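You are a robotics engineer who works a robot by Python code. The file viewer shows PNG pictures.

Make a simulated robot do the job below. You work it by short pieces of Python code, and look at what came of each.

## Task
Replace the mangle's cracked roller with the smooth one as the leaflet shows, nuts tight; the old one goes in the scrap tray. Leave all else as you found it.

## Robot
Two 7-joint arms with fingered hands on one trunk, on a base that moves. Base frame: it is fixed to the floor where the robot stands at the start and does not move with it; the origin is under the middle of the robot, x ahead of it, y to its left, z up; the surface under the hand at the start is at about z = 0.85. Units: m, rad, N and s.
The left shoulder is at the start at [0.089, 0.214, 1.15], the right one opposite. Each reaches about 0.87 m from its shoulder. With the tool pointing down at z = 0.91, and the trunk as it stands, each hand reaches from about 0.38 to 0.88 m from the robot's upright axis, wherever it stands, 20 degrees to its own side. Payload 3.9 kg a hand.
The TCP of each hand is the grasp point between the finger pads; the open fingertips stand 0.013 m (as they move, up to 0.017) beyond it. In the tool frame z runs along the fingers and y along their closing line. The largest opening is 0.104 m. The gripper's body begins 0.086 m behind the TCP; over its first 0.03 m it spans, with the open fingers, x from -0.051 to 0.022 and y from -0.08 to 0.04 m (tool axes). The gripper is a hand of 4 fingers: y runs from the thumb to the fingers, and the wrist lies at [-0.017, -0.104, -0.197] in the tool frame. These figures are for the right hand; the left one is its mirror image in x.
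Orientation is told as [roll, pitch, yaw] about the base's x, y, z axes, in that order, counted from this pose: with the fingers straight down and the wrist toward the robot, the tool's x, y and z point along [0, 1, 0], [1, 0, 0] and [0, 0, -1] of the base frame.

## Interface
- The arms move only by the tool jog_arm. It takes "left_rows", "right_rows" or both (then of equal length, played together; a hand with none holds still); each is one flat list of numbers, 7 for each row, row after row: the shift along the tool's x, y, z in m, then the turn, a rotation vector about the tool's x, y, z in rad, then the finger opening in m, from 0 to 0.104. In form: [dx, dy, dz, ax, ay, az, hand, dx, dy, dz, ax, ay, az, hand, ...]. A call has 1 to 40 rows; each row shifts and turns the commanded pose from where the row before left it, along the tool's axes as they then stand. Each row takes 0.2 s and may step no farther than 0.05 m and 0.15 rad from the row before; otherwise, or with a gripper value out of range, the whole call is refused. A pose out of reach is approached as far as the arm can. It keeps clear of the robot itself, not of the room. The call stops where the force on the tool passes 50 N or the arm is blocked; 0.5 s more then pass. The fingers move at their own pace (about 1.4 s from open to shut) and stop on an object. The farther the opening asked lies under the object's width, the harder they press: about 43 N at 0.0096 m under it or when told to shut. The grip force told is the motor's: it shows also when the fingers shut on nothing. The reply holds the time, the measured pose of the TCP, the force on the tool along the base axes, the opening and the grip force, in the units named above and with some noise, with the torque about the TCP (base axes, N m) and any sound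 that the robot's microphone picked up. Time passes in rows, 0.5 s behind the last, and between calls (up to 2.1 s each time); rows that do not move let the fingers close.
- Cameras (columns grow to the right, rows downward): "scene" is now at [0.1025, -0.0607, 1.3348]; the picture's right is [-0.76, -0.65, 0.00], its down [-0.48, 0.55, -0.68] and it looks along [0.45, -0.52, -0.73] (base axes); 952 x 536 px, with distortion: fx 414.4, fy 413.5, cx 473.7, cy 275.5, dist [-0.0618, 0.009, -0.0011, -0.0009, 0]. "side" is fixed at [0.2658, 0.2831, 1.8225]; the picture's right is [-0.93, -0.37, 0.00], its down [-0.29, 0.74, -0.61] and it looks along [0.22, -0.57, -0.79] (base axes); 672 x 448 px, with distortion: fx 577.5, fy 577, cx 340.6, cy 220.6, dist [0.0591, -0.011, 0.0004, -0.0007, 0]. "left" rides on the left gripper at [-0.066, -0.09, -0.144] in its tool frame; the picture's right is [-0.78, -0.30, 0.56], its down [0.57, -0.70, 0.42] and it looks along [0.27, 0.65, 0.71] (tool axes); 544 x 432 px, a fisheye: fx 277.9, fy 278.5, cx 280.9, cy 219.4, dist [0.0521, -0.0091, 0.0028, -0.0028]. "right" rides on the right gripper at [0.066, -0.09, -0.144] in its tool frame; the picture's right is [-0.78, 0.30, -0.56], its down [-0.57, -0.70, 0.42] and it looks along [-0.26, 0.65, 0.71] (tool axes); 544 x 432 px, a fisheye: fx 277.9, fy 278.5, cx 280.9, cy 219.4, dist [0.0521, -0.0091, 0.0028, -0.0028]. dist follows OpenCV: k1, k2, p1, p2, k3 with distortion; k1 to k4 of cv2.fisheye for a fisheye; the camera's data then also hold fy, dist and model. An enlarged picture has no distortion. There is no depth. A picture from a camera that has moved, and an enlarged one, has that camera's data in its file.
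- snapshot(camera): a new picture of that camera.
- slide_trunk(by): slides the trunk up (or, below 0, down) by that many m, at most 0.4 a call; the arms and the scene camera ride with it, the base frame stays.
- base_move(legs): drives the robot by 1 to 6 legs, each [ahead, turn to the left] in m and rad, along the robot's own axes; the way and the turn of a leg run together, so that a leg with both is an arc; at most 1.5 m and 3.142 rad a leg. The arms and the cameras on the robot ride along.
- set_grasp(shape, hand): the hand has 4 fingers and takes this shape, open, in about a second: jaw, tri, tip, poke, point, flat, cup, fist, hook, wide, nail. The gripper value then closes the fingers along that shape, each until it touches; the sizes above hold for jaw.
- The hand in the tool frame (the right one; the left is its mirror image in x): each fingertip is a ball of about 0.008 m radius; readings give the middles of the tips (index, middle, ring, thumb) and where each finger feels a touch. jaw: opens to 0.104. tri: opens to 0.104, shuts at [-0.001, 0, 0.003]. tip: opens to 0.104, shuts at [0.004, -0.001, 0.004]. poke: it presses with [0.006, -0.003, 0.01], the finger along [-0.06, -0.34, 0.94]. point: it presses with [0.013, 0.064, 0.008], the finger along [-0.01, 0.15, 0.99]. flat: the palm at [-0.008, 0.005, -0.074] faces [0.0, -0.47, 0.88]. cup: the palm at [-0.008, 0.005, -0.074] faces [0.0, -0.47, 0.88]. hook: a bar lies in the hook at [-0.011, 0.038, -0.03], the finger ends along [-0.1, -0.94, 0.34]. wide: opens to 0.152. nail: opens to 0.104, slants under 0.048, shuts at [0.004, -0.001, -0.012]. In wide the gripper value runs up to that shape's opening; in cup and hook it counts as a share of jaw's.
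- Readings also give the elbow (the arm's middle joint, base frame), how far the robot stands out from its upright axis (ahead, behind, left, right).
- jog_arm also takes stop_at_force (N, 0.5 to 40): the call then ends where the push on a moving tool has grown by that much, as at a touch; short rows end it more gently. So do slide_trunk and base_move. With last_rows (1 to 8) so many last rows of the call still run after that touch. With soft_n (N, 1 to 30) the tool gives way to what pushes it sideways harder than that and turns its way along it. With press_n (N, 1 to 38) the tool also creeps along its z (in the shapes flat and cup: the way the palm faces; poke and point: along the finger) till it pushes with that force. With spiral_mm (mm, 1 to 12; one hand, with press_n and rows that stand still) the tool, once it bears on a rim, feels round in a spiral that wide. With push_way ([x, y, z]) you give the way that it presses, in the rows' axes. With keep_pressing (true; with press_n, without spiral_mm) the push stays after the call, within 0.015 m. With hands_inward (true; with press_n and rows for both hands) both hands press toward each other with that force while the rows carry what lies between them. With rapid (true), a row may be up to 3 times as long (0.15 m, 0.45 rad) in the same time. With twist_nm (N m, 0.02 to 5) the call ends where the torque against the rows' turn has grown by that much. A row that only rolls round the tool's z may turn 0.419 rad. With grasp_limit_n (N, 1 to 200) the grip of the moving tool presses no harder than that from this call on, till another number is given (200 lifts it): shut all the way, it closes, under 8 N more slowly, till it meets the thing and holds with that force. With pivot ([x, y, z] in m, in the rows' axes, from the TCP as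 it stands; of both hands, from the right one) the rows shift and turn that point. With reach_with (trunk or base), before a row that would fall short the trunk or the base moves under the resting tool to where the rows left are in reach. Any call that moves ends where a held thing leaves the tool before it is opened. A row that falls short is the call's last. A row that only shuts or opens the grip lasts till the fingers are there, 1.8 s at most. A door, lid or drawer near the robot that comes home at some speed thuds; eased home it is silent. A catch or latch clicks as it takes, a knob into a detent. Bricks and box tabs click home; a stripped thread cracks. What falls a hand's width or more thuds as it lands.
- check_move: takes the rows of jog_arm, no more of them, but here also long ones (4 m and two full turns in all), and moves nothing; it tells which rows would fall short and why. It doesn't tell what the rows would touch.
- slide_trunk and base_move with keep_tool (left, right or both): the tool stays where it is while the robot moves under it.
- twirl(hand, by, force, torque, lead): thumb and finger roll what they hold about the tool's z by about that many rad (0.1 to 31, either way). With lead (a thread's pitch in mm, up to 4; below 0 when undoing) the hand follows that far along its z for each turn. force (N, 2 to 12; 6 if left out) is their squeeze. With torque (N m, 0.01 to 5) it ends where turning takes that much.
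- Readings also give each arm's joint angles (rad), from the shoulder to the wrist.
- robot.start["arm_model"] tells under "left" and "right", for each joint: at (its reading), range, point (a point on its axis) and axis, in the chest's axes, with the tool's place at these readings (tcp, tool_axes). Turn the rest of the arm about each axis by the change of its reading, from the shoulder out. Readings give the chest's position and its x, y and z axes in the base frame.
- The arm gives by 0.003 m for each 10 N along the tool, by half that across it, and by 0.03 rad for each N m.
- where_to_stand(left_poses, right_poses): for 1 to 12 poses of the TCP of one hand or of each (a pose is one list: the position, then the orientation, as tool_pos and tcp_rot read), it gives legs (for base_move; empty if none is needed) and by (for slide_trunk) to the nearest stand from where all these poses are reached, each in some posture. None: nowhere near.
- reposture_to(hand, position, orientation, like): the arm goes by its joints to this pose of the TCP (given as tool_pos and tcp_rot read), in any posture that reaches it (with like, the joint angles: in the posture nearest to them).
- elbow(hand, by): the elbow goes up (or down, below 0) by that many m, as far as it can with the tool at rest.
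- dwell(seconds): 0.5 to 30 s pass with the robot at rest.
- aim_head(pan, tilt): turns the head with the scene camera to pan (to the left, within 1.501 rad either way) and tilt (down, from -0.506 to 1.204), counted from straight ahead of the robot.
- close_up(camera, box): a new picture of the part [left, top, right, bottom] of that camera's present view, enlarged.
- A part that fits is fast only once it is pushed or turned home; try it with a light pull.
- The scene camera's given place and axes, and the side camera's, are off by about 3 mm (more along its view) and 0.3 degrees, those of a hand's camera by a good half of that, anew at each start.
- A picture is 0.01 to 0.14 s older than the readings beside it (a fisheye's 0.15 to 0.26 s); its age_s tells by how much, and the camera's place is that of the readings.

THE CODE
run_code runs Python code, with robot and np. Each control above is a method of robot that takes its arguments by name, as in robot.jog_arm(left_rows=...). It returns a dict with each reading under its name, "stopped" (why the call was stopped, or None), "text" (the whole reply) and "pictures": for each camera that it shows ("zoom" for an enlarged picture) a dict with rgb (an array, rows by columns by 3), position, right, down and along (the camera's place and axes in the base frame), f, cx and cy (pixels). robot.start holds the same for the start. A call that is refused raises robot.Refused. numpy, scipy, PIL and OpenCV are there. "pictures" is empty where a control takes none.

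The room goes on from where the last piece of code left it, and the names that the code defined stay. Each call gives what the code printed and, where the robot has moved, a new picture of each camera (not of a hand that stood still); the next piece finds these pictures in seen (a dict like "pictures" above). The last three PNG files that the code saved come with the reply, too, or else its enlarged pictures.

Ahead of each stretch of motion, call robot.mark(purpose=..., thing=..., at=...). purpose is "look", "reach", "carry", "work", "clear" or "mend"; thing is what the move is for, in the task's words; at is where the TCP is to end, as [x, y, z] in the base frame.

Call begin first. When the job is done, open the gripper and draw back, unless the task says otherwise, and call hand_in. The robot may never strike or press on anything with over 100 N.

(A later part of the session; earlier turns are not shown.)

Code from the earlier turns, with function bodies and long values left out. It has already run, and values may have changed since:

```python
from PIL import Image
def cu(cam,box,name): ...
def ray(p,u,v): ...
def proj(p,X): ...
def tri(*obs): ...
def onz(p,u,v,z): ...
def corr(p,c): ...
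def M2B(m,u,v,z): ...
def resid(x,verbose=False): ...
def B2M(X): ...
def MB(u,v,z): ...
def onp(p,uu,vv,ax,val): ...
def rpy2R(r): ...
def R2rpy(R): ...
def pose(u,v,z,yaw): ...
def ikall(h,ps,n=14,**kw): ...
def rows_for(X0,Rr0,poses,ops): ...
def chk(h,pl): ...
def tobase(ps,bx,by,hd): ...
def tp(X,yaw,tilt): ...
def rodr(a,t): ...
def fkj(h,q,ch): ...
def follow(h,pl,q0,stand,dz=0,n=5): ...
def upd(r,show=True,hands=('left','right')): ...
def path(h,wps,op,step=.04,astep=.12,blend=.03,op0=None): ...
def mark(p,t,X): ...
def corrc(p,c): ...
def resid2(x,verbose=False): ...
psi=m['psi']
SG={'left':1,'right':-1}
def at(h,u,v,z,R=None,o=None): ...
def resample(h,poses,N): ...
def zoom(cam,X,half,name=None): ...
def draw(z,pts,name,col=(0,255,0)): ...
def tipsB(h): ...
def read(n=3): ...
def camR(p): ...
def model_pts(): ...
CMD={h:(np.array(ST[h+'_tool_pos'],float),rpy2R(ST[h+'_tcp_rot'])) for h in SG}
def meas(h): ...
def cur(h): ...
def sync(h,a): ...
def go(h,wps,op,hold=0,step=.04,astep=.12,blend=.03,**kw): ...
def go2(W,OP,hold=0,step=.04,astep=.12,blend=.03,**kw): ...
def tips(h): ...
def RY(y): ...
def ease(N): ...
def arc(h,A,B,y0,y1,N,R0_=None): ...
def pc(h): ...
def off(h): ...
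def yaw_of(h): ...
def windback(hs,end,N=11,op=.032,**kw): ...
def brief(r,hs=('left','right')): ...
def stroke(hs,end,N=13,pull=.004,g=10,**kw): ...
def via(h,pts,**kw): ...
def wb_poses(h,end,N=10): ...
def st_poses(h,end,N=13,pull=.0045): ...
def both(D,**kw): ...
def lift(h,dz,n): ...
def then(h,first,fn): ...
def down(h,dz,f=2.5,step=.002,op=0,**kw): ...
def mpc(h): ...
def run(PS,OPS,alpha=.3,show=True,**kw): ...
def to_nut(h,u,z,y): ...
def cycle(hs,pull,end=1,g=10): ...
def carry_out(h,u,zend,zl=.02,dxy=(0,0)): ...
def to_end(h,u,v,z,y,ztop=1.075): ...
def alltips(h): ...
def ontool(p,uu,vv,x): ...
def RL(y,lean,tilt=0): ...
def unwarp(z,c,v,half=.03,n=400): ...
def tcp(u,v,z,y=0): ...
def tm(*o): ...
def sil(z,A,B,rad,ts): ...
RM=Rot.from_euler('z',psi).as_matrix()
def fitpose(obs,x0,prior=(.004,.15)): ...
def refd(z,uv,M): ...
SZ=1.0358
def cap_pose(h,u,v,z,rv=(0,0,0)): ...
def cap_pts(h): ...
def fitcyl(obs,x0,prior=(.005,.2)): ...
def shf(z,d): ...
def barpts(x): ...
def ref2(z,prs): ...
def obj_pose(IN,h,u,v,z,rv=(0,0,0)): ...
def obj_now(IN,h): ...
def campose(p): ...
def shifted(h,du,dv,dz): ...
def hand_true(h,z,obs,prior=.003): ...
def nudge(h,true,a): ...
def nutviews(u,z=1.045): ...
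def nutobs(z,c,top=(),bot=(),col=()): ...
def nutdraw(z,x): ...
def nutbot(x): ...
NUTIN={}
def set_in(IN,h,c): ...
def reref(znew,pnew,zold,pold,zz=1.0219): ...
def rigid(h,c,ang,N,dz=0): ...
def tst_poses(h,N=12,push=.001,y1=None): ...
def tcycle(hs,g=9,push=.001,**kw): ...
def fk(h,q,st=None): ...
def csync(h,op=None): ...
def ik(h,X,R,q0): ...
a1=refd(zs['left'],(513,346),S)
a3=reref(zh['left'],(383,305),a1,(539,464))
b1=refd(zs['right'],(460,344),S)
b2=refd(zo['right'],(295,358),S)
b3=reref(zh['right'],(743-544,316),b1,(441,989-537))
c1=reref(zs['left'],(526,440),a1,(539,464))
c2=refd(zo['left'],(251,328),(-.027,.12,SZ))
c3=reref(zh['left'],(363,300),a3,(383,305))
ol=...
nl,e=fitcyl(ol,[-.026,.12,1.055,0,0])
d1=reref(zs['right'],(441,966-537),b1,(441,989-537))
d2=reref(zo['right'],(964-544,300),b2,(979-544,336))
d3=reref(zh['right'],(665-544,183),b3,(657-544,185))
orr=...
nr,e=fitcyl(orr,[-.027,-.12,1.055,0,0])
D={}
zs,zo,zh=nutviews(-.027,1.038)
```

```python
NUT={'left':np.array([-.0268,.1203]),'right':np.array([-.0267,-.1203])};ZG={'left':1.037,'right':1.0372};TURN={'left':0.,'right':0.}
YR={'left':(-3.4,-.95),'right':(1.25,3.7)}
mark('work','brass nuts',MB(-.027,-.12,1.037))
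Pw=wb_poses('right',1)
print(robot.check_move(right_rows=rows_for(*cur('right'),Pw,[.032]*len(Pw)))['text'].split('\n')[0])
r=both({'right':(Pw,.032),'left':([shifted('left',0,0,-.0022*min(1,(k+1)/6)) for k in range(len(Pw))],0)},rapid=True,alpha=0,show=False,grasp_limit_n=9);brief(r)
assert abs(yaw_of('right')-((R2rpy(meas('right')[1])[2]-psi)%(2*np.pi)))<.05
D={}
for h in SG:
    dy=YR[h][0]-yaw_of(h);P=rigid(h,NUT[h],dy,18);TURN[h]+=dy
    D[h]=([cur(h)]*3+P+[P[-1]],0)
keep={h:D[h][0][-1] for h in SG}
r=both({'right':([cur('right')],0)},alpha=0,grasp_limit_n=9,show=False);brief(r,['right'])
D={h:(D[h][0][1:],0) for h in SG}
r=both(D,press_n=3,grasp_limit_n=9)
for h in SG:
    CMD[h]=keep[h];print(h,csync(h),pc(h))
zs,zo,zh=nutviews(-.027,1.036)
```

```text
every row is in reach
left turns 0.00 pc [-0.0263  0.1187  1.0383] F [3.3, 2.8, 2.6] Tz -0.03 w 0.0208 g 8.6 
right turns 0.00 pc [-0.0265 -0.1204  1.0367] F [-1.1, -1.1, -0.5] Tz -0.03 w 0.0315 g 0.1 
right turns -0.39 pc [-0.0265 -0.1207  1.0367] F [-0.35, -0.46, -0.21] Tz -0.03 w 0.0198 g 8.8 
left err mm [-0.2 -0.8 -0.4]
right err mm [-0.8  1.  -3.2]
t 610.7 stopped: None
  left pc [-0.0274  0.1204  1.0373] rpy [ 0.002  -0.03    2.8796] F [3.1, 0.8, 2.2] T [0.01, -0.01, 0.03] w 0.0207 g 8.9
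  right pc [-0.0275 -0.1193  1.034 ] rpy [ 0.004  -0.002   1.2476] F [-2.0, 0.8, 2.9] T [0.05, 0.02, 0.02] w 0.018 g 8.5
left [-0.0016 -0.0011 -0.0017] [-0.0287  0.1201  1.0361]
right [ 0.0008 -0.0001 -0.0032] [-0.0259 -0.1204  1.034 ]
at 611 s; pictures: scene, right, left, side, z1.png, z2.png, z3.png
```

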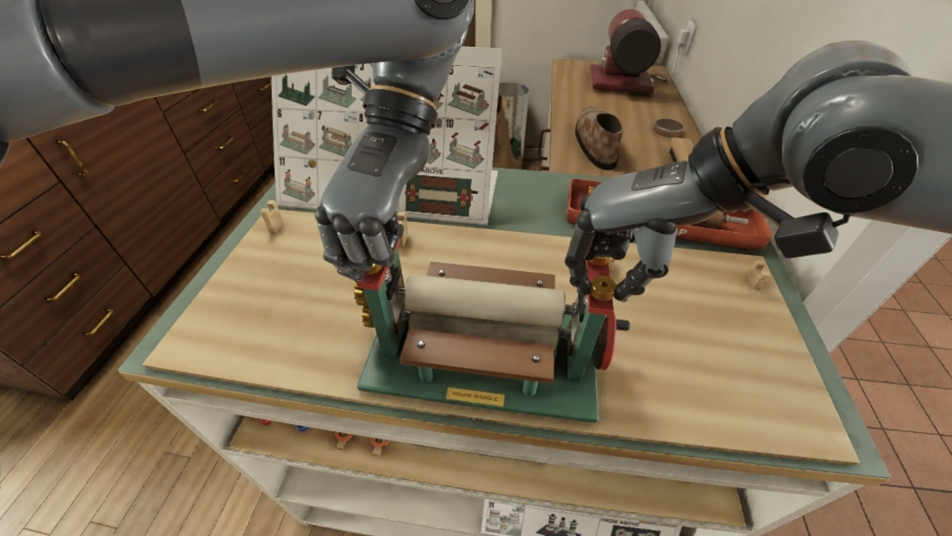

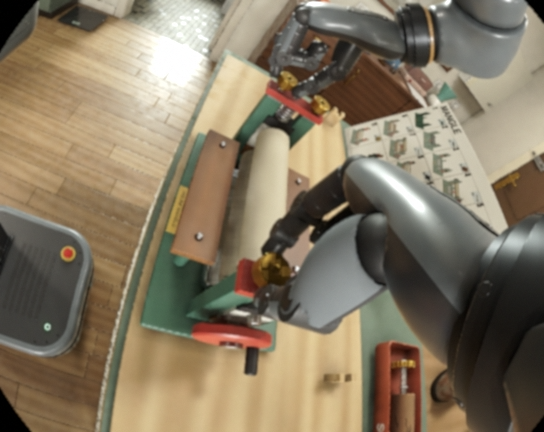

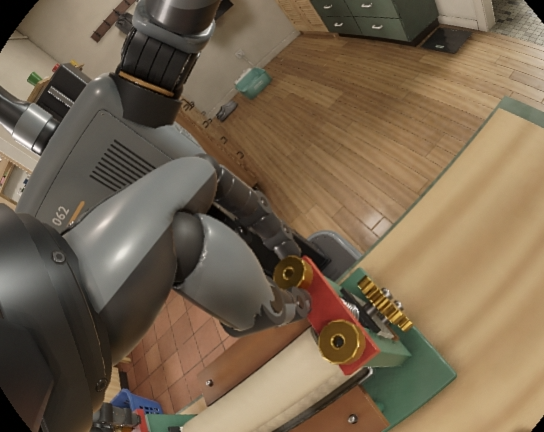

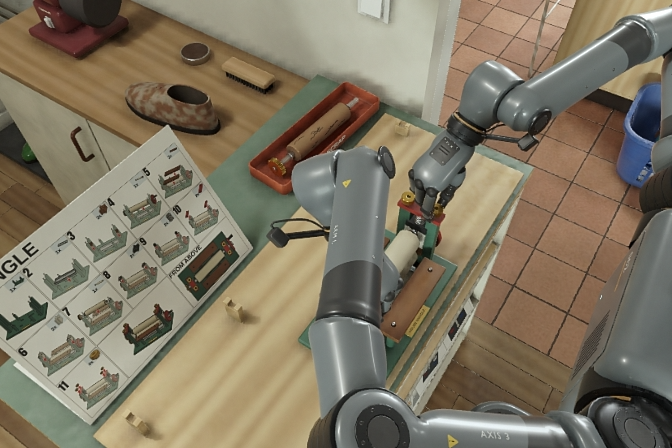

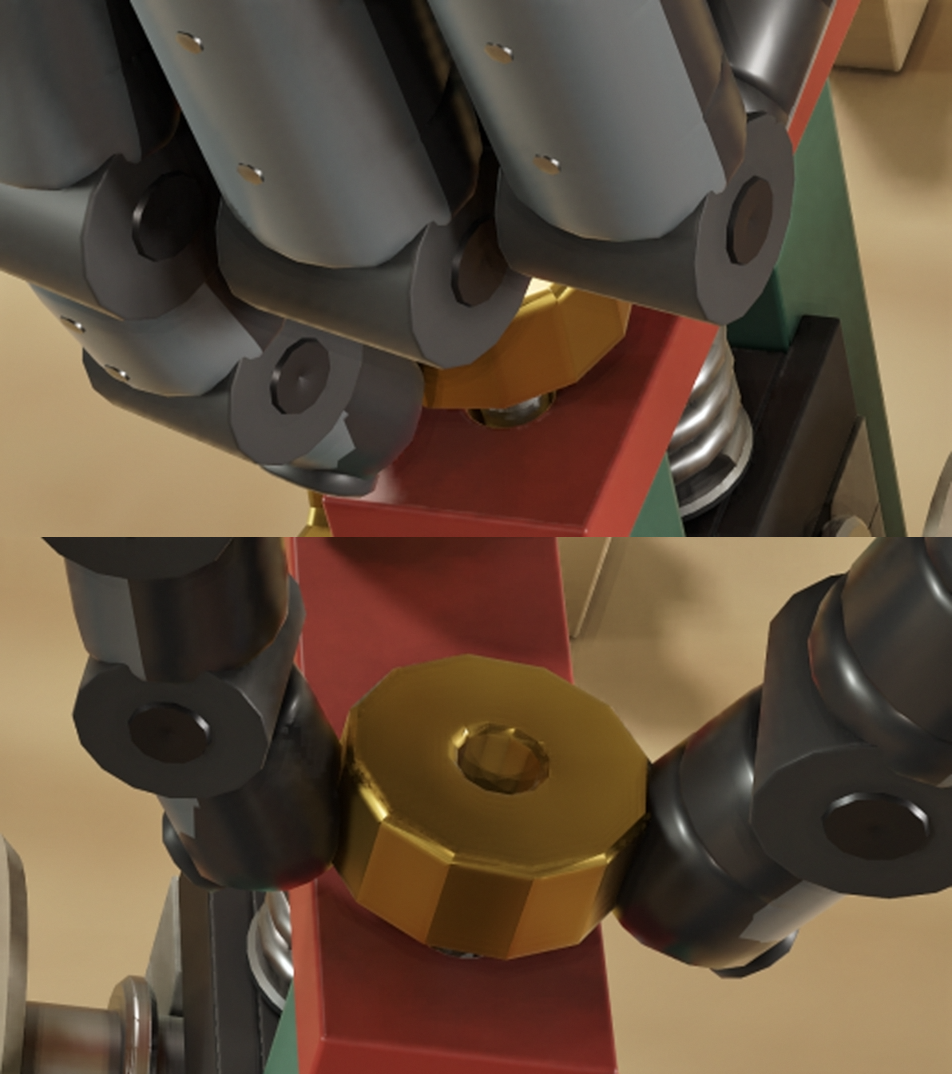

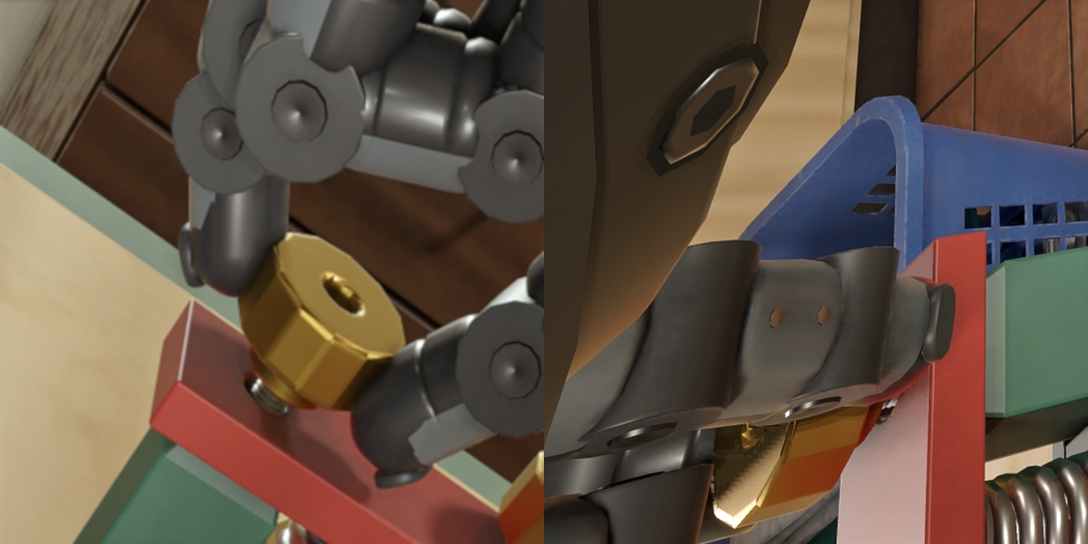

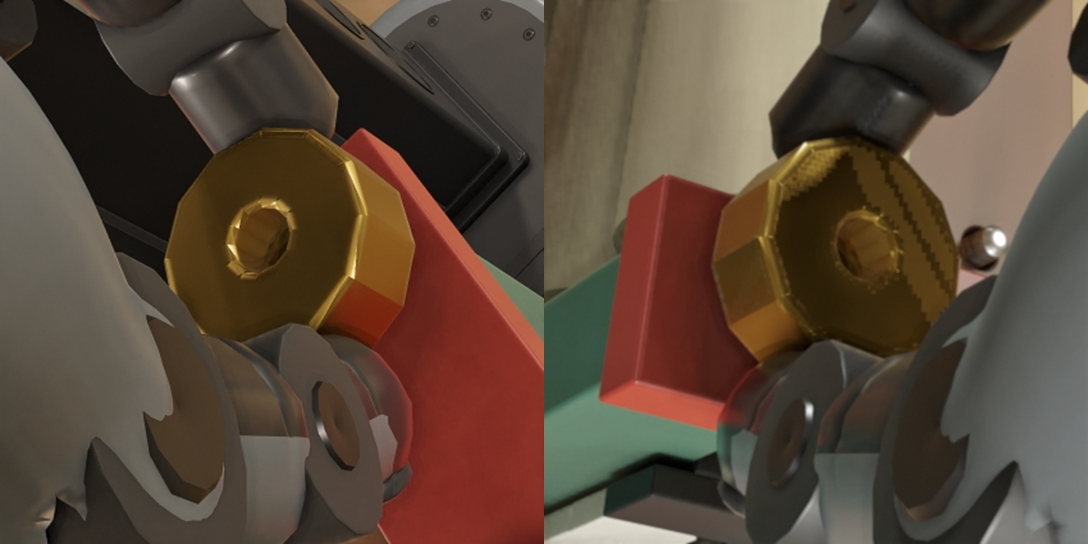

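```python
def csync2(h,a):
    X,R=cur(h);d=csync(h);CMD[h]=(X+a*RM@d,R);return d
def short(r): return any('out of reach' in ln for ln in r['text'].split('\n'))
def tcycle(hs,g=9,push=.001,**kw):
    r=both({h:(wb_poses(h,1),.032) for h in hs},rapid=True,alpha=0,show=False)
    if r['stopped'] or short(r): print('WB',r['text']);r['stopped']=r['stopped'] or 'short';return r
    for h in hs: csync2(h,.5)
    r=both({h:(tst_poses(h,push=push),0) for h in hs},rapid=True,alpha=0,grasp_limit_n=g,show=False,**kw)
    if short(r): print(r['text']);r['stopped']=r['stopped'] or 'short'
    for h in hs: print('  z cmd %.4f'%pc(h)[2],end=' ');brief(r,[h])
    for ln in r['text'].split('\n'):
        if 'sound' in ln or 'heard' in ln or 'click' in ln or 'crack' in ln: print('  |',ln)
    return r
ZG={'left':1.0368,'right':1.0366}
mark('work','brass nuts',MB(-.027,-.12,1.035))
for k in range(4):
    r=tcycle(['left','right'],push=.0008,twist_nm=.12)
    if r['stopped']: break
zs,zo,zh=nutviews(-.027,1.036)
```

```text
z cmd 1.0356 left turns -0.77 pc [-0.0263  0.1205  1.0362] F [2.1, 0.8, 0.8] Tz 0.02 w 0.0188 g 4.6 
  z cmd 1.0354 right turns -0.78 pc [-0.0251 -0.1176  1.0365] F [0.9, 2.0, -0.1] Tz 0.01 w 0.0195 g 9.0 
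  z cmd 1.0352 left turns -1.16 pc [-0.0253  0.1203  1.0368] F [2.1, -0.1, 0.5] Tz 0.06 w 0.0202 g 9.4 
  z cmd 1.0350 right turns -1.17 pc [-0.0267 -0.1186  1.036 ] F [2.1, 2.3, 1.8] Tz 0.01 w 0.0189 g 9.1 
  z cmd 1.0348 left turns -1.55 pc [-0.0269  0.1207  1.0353] F [3.8, 2.2, 0.4] Tz 0.03 w 0.0207 g 9.0 
  z cmd 1.0346 right turns -1.56 pc [-0.0246 -0.1193  1.0352] F [2.7, -0.6, -0.5] Tz 0.02 w 0.0209 g 9.0 
  z cmd 1.0344 left turns -1.94 pc [-0.0259  0.1215  1.0358] F [3.5, 2.1, -0.3] Tz 0.05 w 0.0173 g 8.6 
  z cmd 1.0342 right turns -1.95 pc [-0.0256 -0.1193  1.0353] F [-0.9, 1.3, -0.8] Tz 0.0 w 0.0204 g 9.0
at 642 s; pictures: scene, left, side, z1.png, z2.png, z3.png
```

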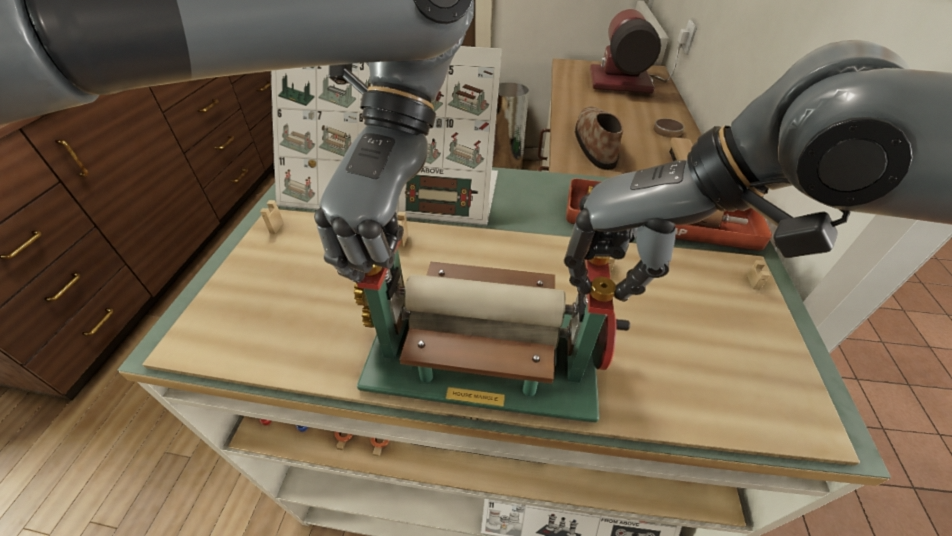

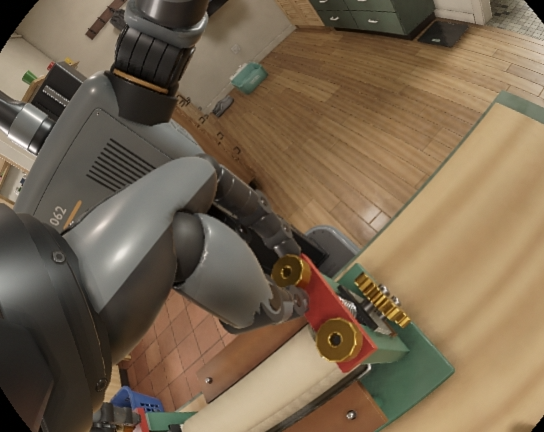

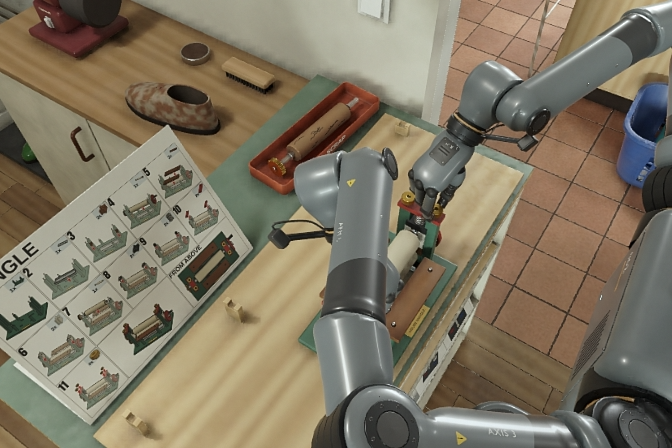

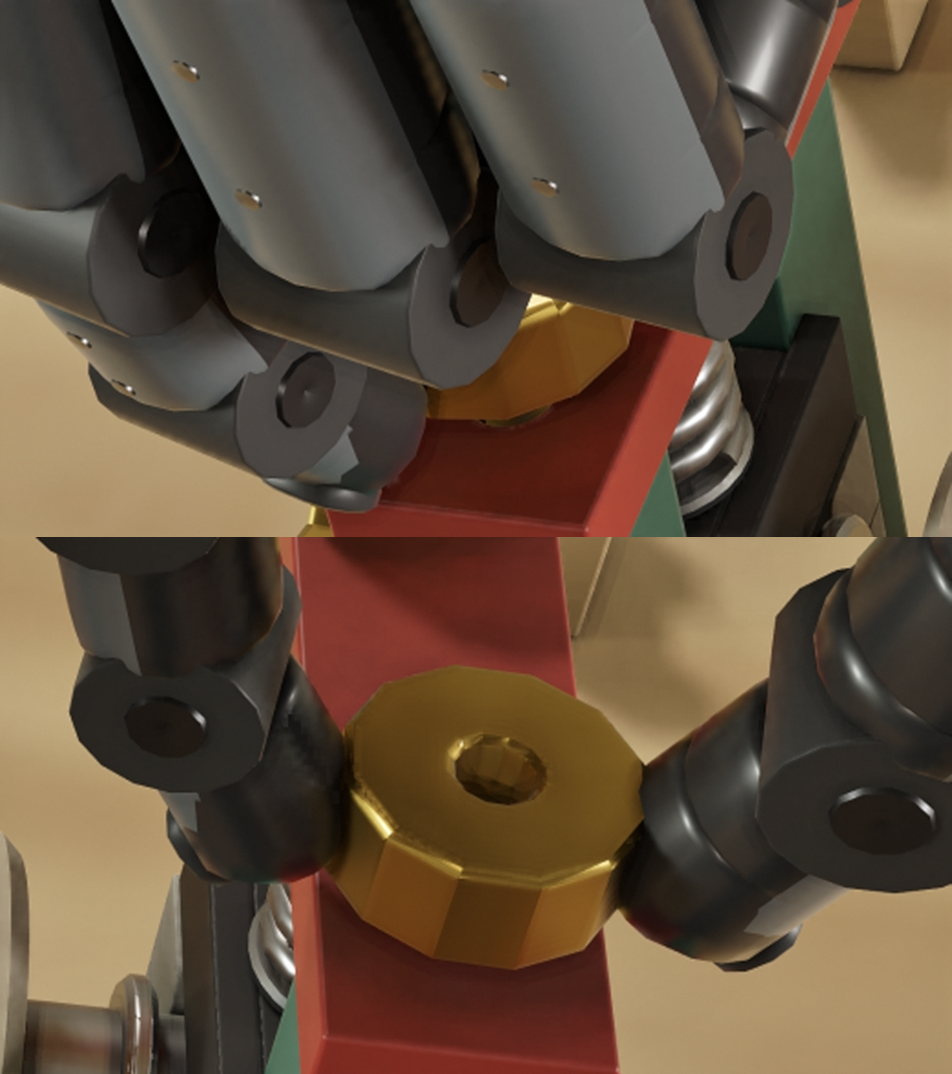

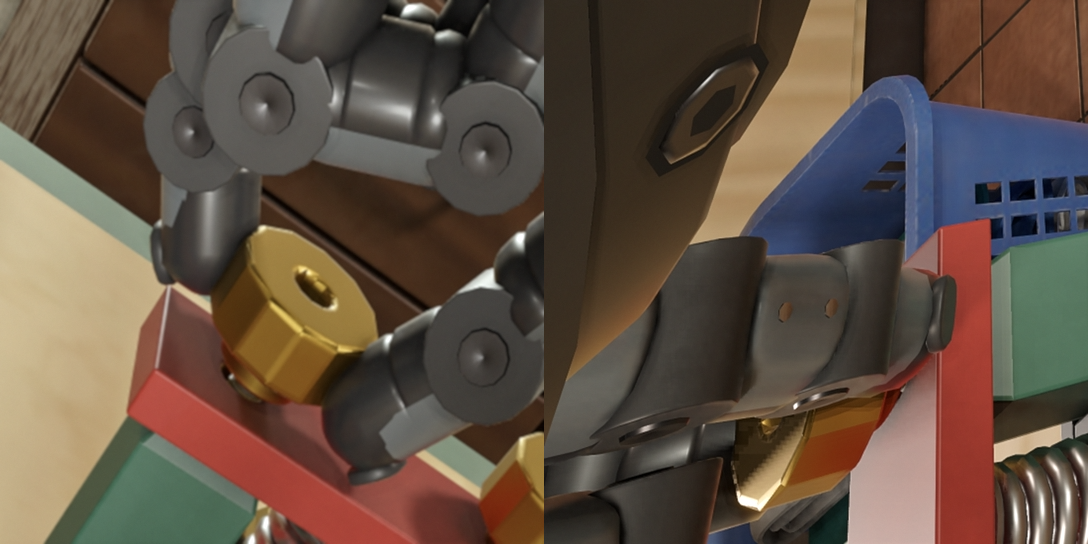

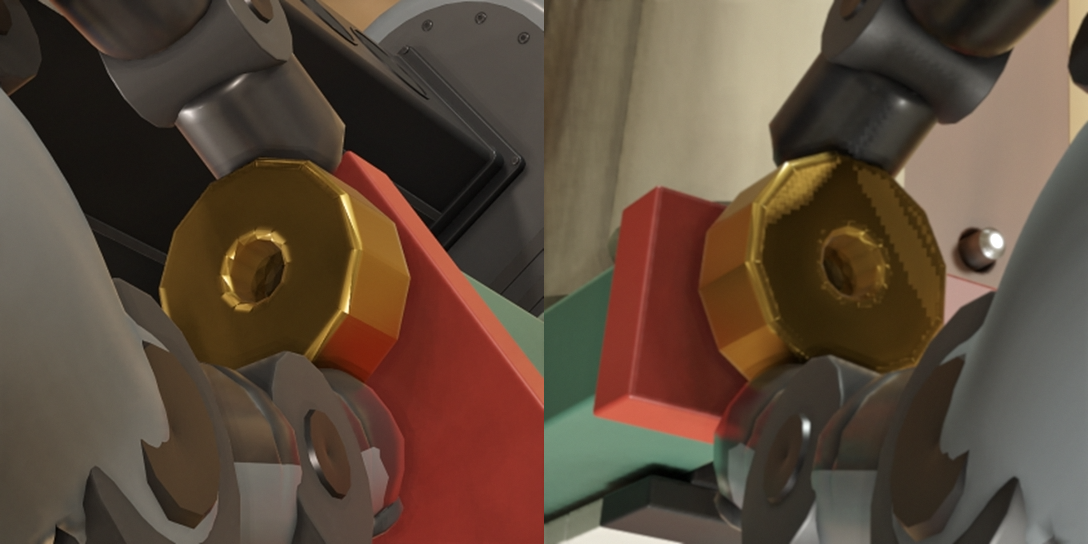

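```python
NUT['left']+=[.0007,.0004];NUT['right']+=[.0003,.0004]
for k in range(6):
    r=tcycle(['left','right'],push=.0004,twist_nm=.12,g=10)
    if r['stopped'] or max(r[h+'_wrist_torque'][2] for h in SG)>.085: break
print(r['left_wrist_torque'],r['right_wrist_torque'],r['left_tcp_rot'],r['right_tcp_rot'])
zs,zo,zh=nutviews(-.027,1.034)
```

```text
z cmd 1.0345 left turns -2.33 pc [-0.0263  0.1194  1.0346] F [-1.0, -0.4, -0.3] Tz 0.07 w 0.0171 g 9.9 
  z cmd 1.0343 right turns -2.34 pc [-0.0252 -0.1193  1.0344] F [-1.9, 2.3, 1.3] Tz 0.04 w 0.0183 g 9.5 
  z cmd 1.0341 left turns -2.72 pc [-0.0258  0.1211  1.0354] F [-2.3, 2.0, 1.0] Tz 0.04 w 0.0184 g 9.7 
  z cmd 1.0339 right turns -2.73 pc [-0.0259 -0.1189  1.0356] F [1.6, 1.0, 0.4] Tz 0.0 w 0.0195 g 10.0 
  z cmd 1.0337 left turns -3.11 pc [-0.0268  0.1186  1.0345] F [-2.0, 2.3, -0.1] Tz 0.04 w 0.0196 g 10.2 
  z cmd 1.0335 right turns -3.12 pc [-0.0278 -0.1198  1.0351] F [2.1, -1.7, 1.7] Tz 0.07 w 0.0217 g 9.8 
  z cmd 1.0333 left turns -3.50 pc [-0.0272  0.1199  1.0328] F [-0.1, 2.6, 0.8] Tz 0.01 w 0.0186 g 10.1 
  z cmd 1.0331 right turns -3.51 pc [-0.0248 -0.1184  1.0342] F [0.9, -4.3, 0.2] Tz 0.07 w 0.0217 g 9.3 
  z cmd 1.0329 left turns -3.89 pc [-0.0262  0.1209  1.0333] F [-0.4, 0.0, 2.4] Tz 0.04 w 0.0181 g 10.1 
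  z cmd 1.0329 right turns -3.90 pc [-0.0256 -0.1192  1.0337] F [0.6, 1.9, -0.4] Tz 0.03 w 0.0191 g 9.5 
  z cmd 1.0329 left turns -4.28 pc [-0.0274  0.1212  1.0334] F [1.3, 1.0, 0.9] Tz 0.06 w 0.0179 g 10.7 
  z cmd 1.0329 right turns -4.29 pc [-0.0253 -0.1185  1.0338] F [2.2, 0.1, 0.8] Tz 0.02 w 0.0185 g 4.8 
[0.01, 0.0, 0.06] [-0.02, -0.01, 0.02] [0.006, -0.003, 2.678] [0.002, -0.006, 1.044]
at 689 s; pictures: scene, side, z1.png, z2.png, z3.png
```

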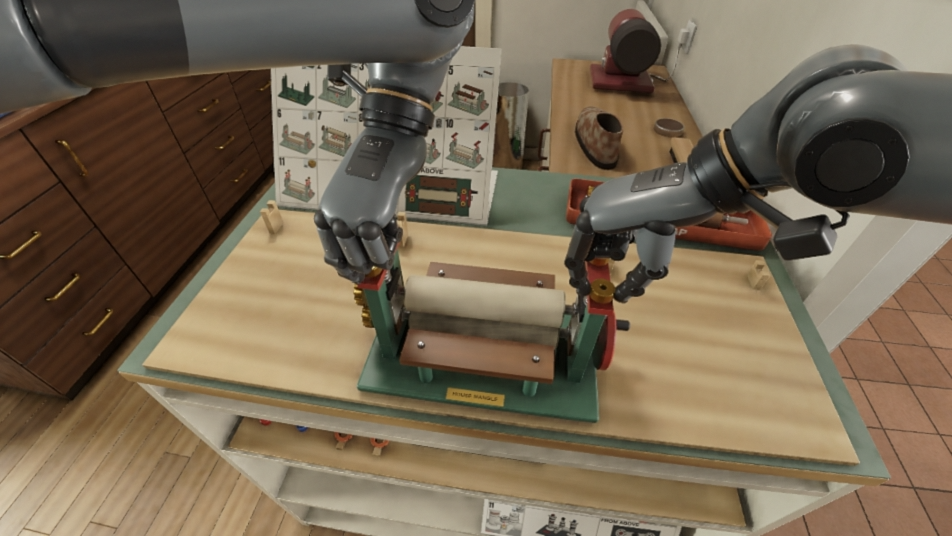

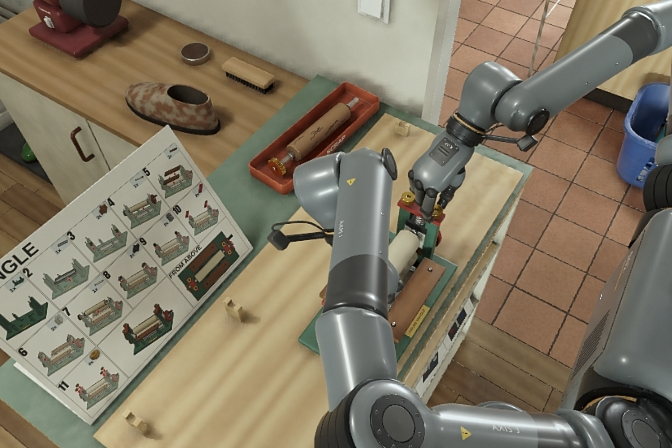

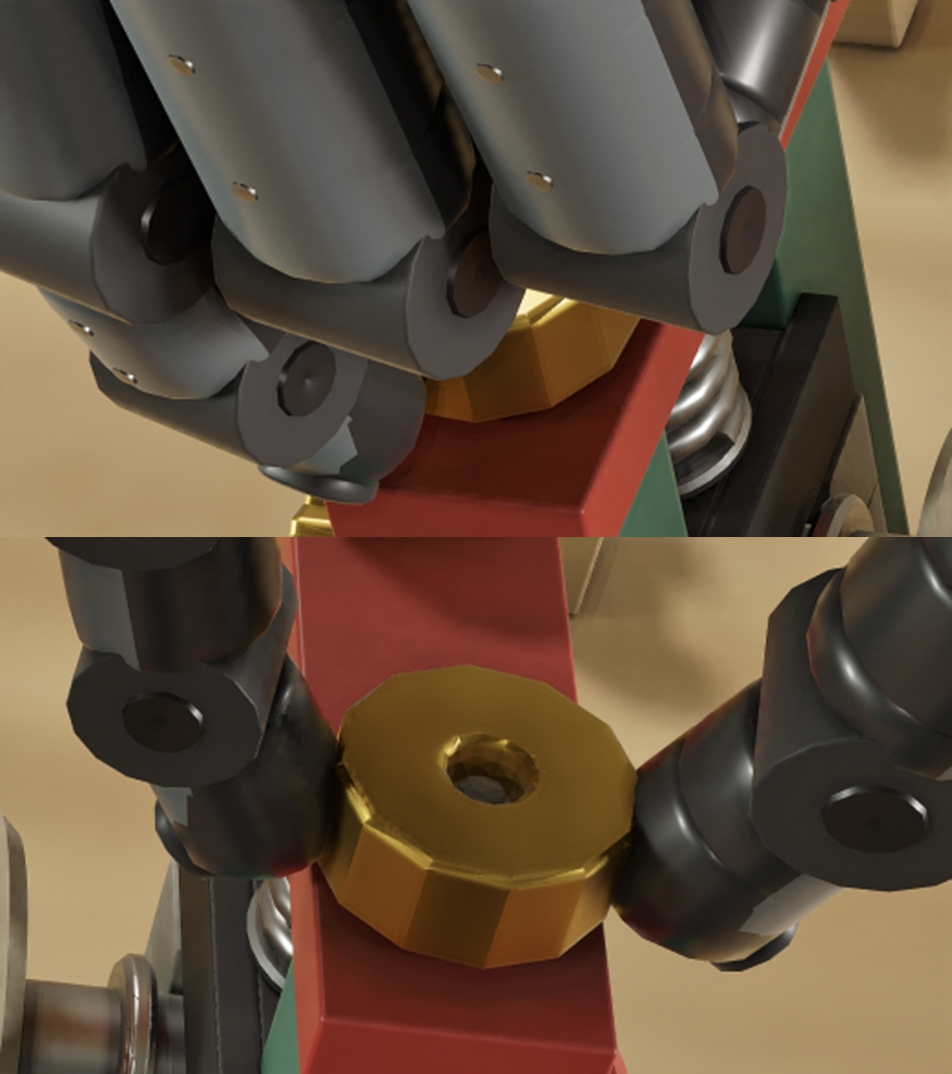

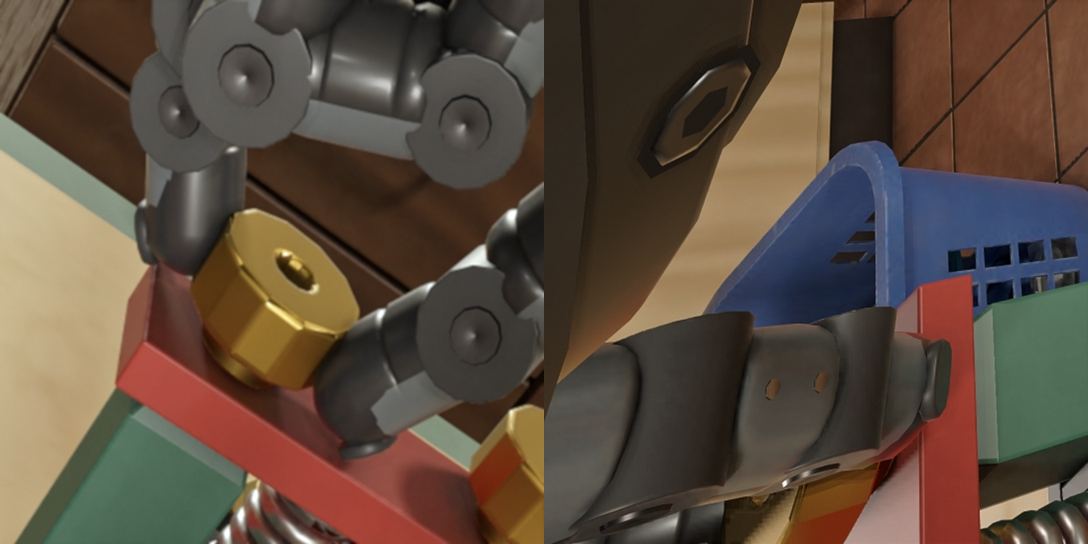

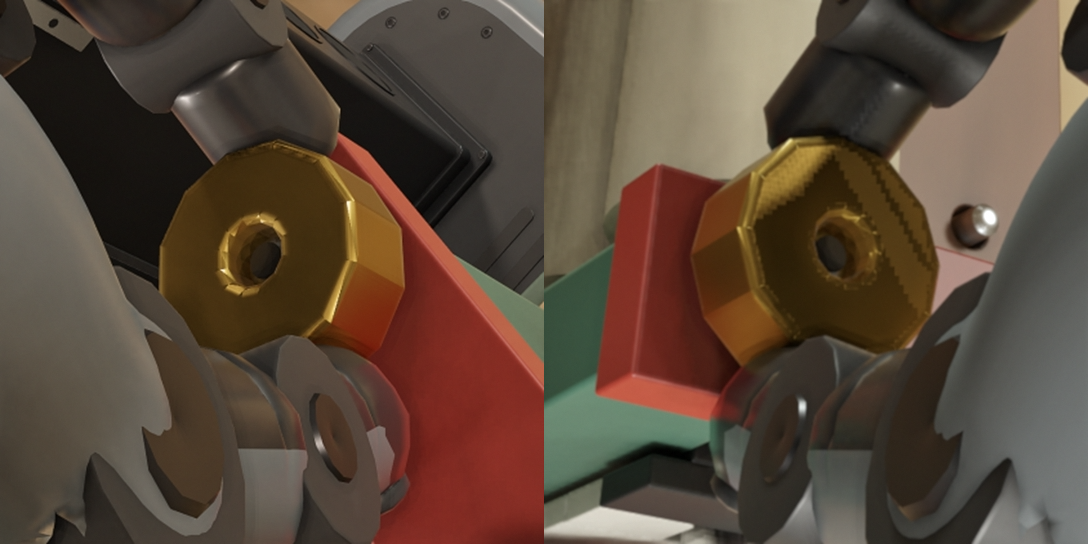

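```python
r=both({h:(wb_poses(h,1),.032) for h in SG},rapid=True,alpha=0,show=False);print(r['stopped'],short(r))
for h in SG: csync2(h,.5)
zb={h:zoom('scene',MB(-.027,SG[h]*.12,1.03),22) for h in SG}
D={}
for h in SG:
    c=np.array((*NUT[h],1.0334));y=yaw_of(h)
    D[h]=([cur(h)]+arc(h,pc(h),c,y,YR[h][0],18),0)
r=both(D,alpha=0,twist_nm=.11,grasp_limit_n=11)
for h in SG: print(h,'yaw',(R2rpy(meas(h)[1])[2]-psi))
za={h:zoom('scene',MB(-.027,SG[h]*.12,1.03),22) for h in SG}
Image.fromarray(np.vstack([np.hstack([zb[h]['rgb'][:,230:750],za[h]['rgb'][:,230:750]]) for h in SG])).save('z2.png')
zh2={h:zoom(h,MB(-.027,SG[h]*.12,1.034),42) for h in SG}
Image.fromarray(np.hstack([zh2[h]['rgb'] for h in SG])).save('z3.png')
```

```text
None False
left err mm [-1.3 -0.9 -0.2]
right err mm [ 0.2  0.2 -1.3]
t 695.4 stopped: stopped in row 6 (left hand): the torque grew by the amount asked; the commanded pose is now the measured one
  left pc [-0.0274  0.1197  1.0334] rpy [ 0.002  -0.001  -1.4084] F [-0.5, 1.8, 1.3] T [-0.01, -0.04, 0.1] w 0.0179 g 11.6
  right pc [-0.026  -0.1199  1.0323] rpy [ 0.004  -0.001   3.2376] F [-1.6, -0.1, 0.2] T [0.01, 0.02, 0.01] w 0.0127 g 11.0
left yaw -1.4084365202976348
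right yaw 3.237563479702365
at 695 s; pictures: scene, right, left, side, z2.png, z3.png
```

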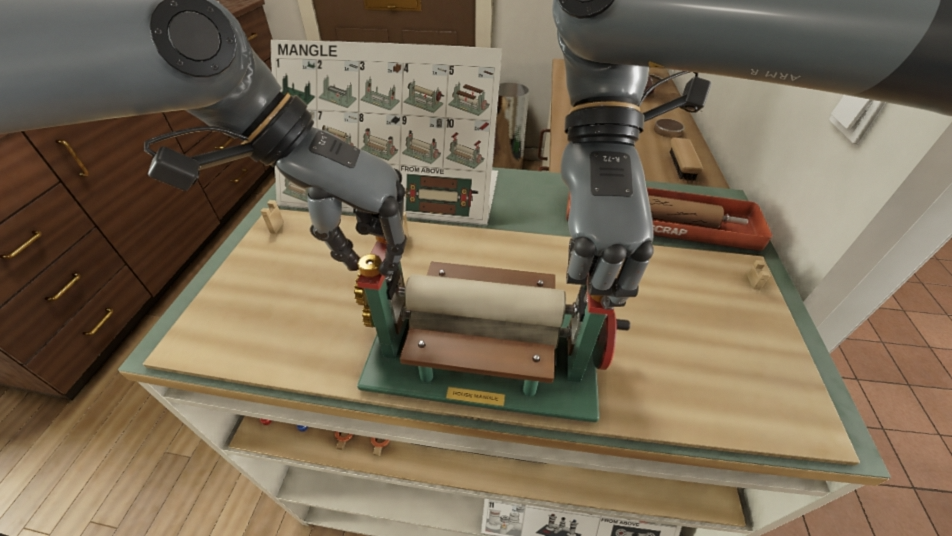

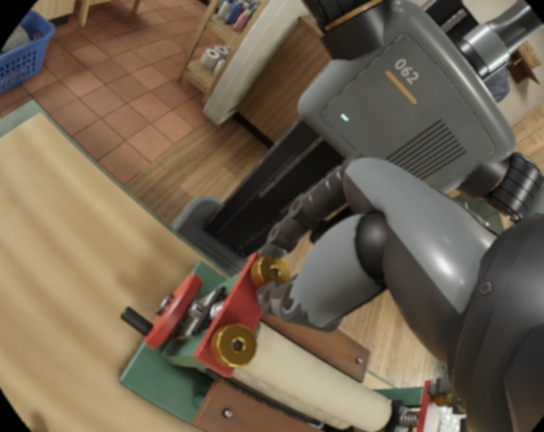

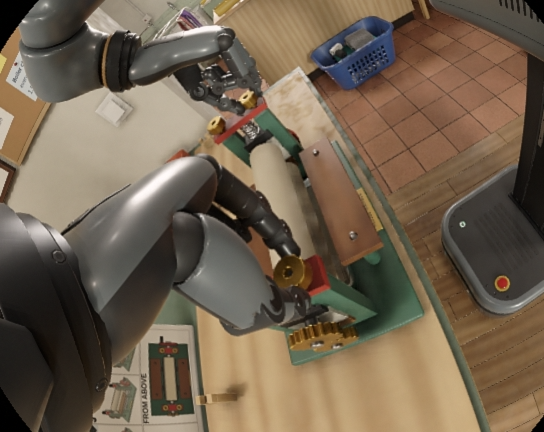

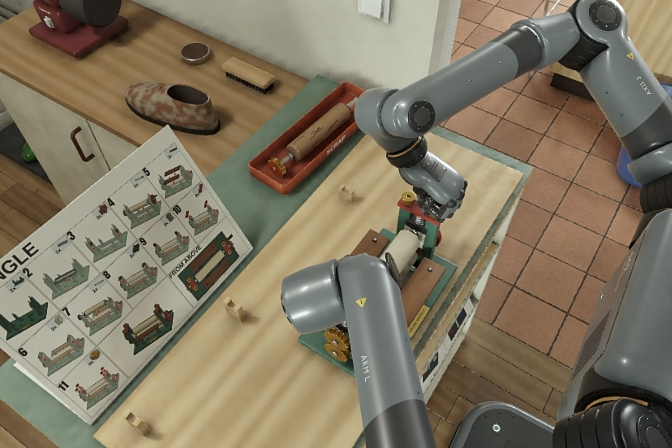

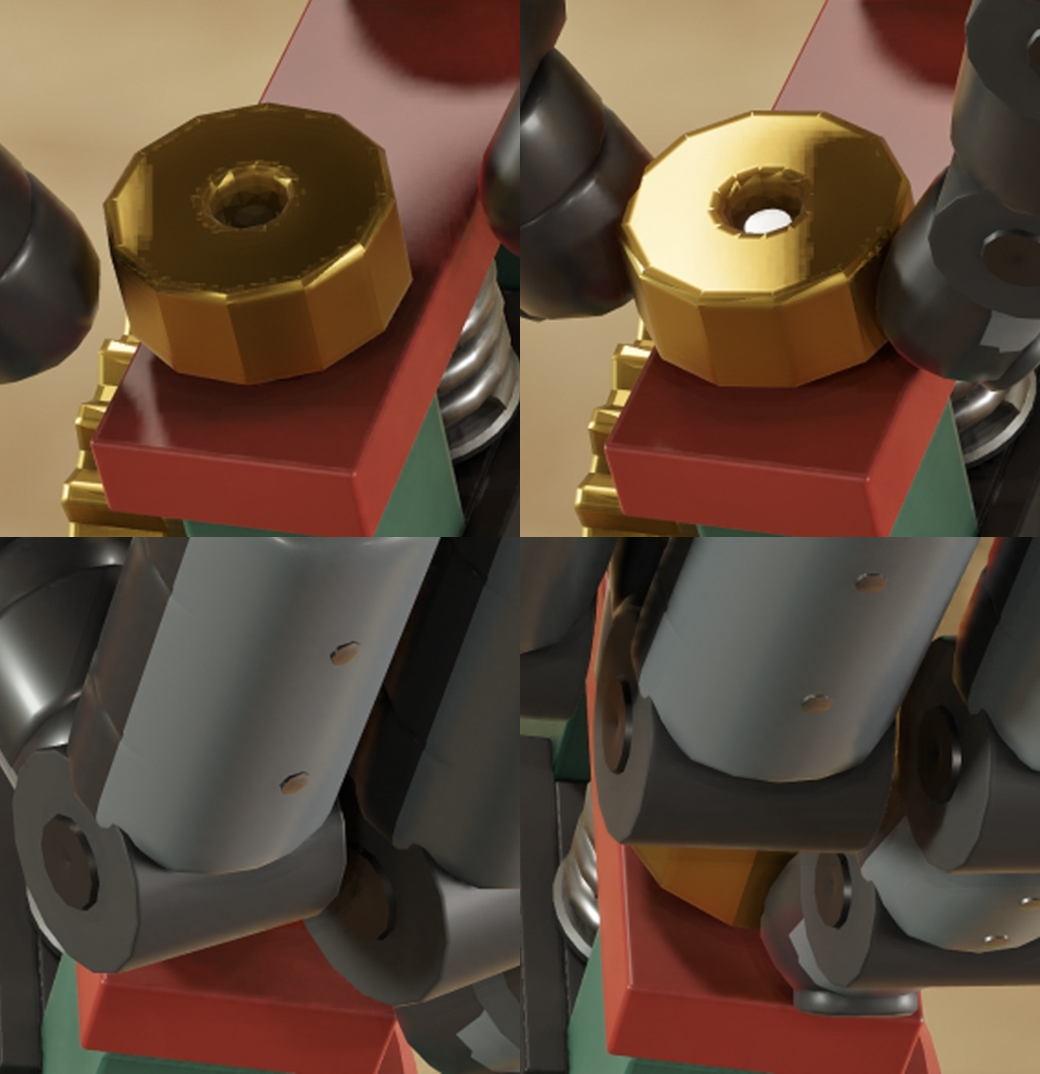

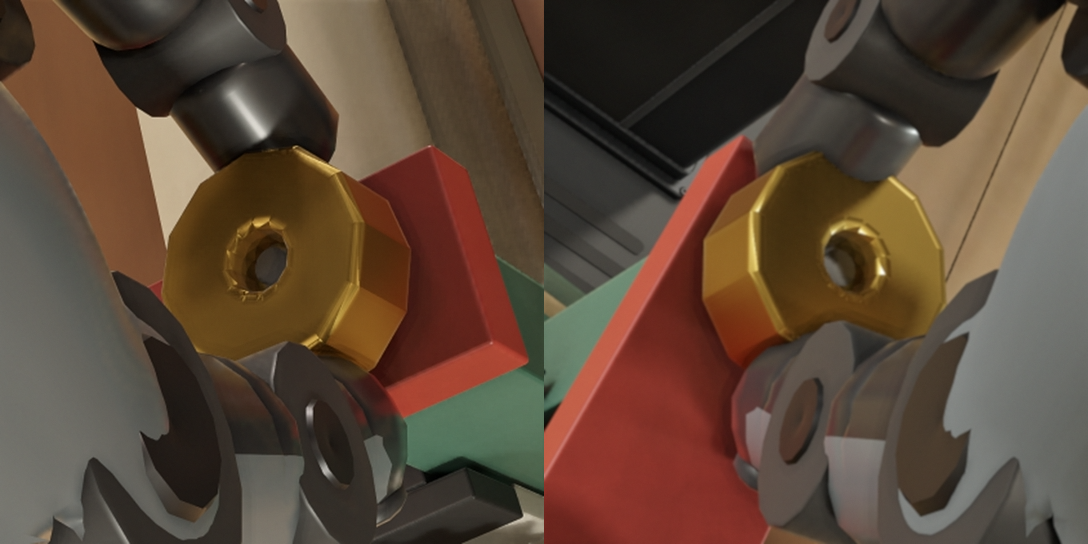

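```python
for h in SG:
    X,R=meas(h);CMD[h]=(X,RY(R2rpy(R)[2]-psi));csync(h);print(h,pc(h),yaw_of(h))
h='right';y=yaw_of(h);P=arc(h,pc(h),np.array((*NUT[h],1.0338)),y,1.25,18)
r=both({h:(P,0)},alpha=0,twist_nm=.11,grasp_limit_n=11)
print('yaw',R2rpy(meas(h)[1])[2]-psi,r['left_wrist_torque'])
zb={h:zoom('scene',MB(-.027,SG[h]*.12,1.03),22) for h in SG}
Image.fromarray(np.vstack([np.hstack([za[h]['rgb'][:,230:750],zb[h]['rgb'][:,230:750]]) for h in SG])).save('z2.png')
zh3={h:zoom(h,MB(-.027,SG[h]*.12,1.034),42) for h in SG}
Image.fromarray(np.vstack([np.hstack([zh2[h]['rgb'],zh3[h]['rgb']]) for h in SG])).save('z3.png')
```

```text
left [-0.0259  0.1204  1.0339] -1.4084365202976348
right [-0.0262 -0.1203  1.0342] 3.237563479702365
right err mm [-1.2  0.3 -0.5]
t 700.9 stopped: stopped in row 16 (right hand): the torque grew by the amount asked; the commanded pose is now the measured one
  right pc [-0.0276 -0.1197  1.0333] rpy [ 0.006  -0.002   1.5126] F [-2.3, 0.6, 0.3] T [0.02, -0.01, 0.11] w 0.0114 g 11.2
yaw 1.5125634797023653 [-0.06, 0.04, 0.13]
at 701 s; pictures: scene, right, side, z2.png, z3.png
```

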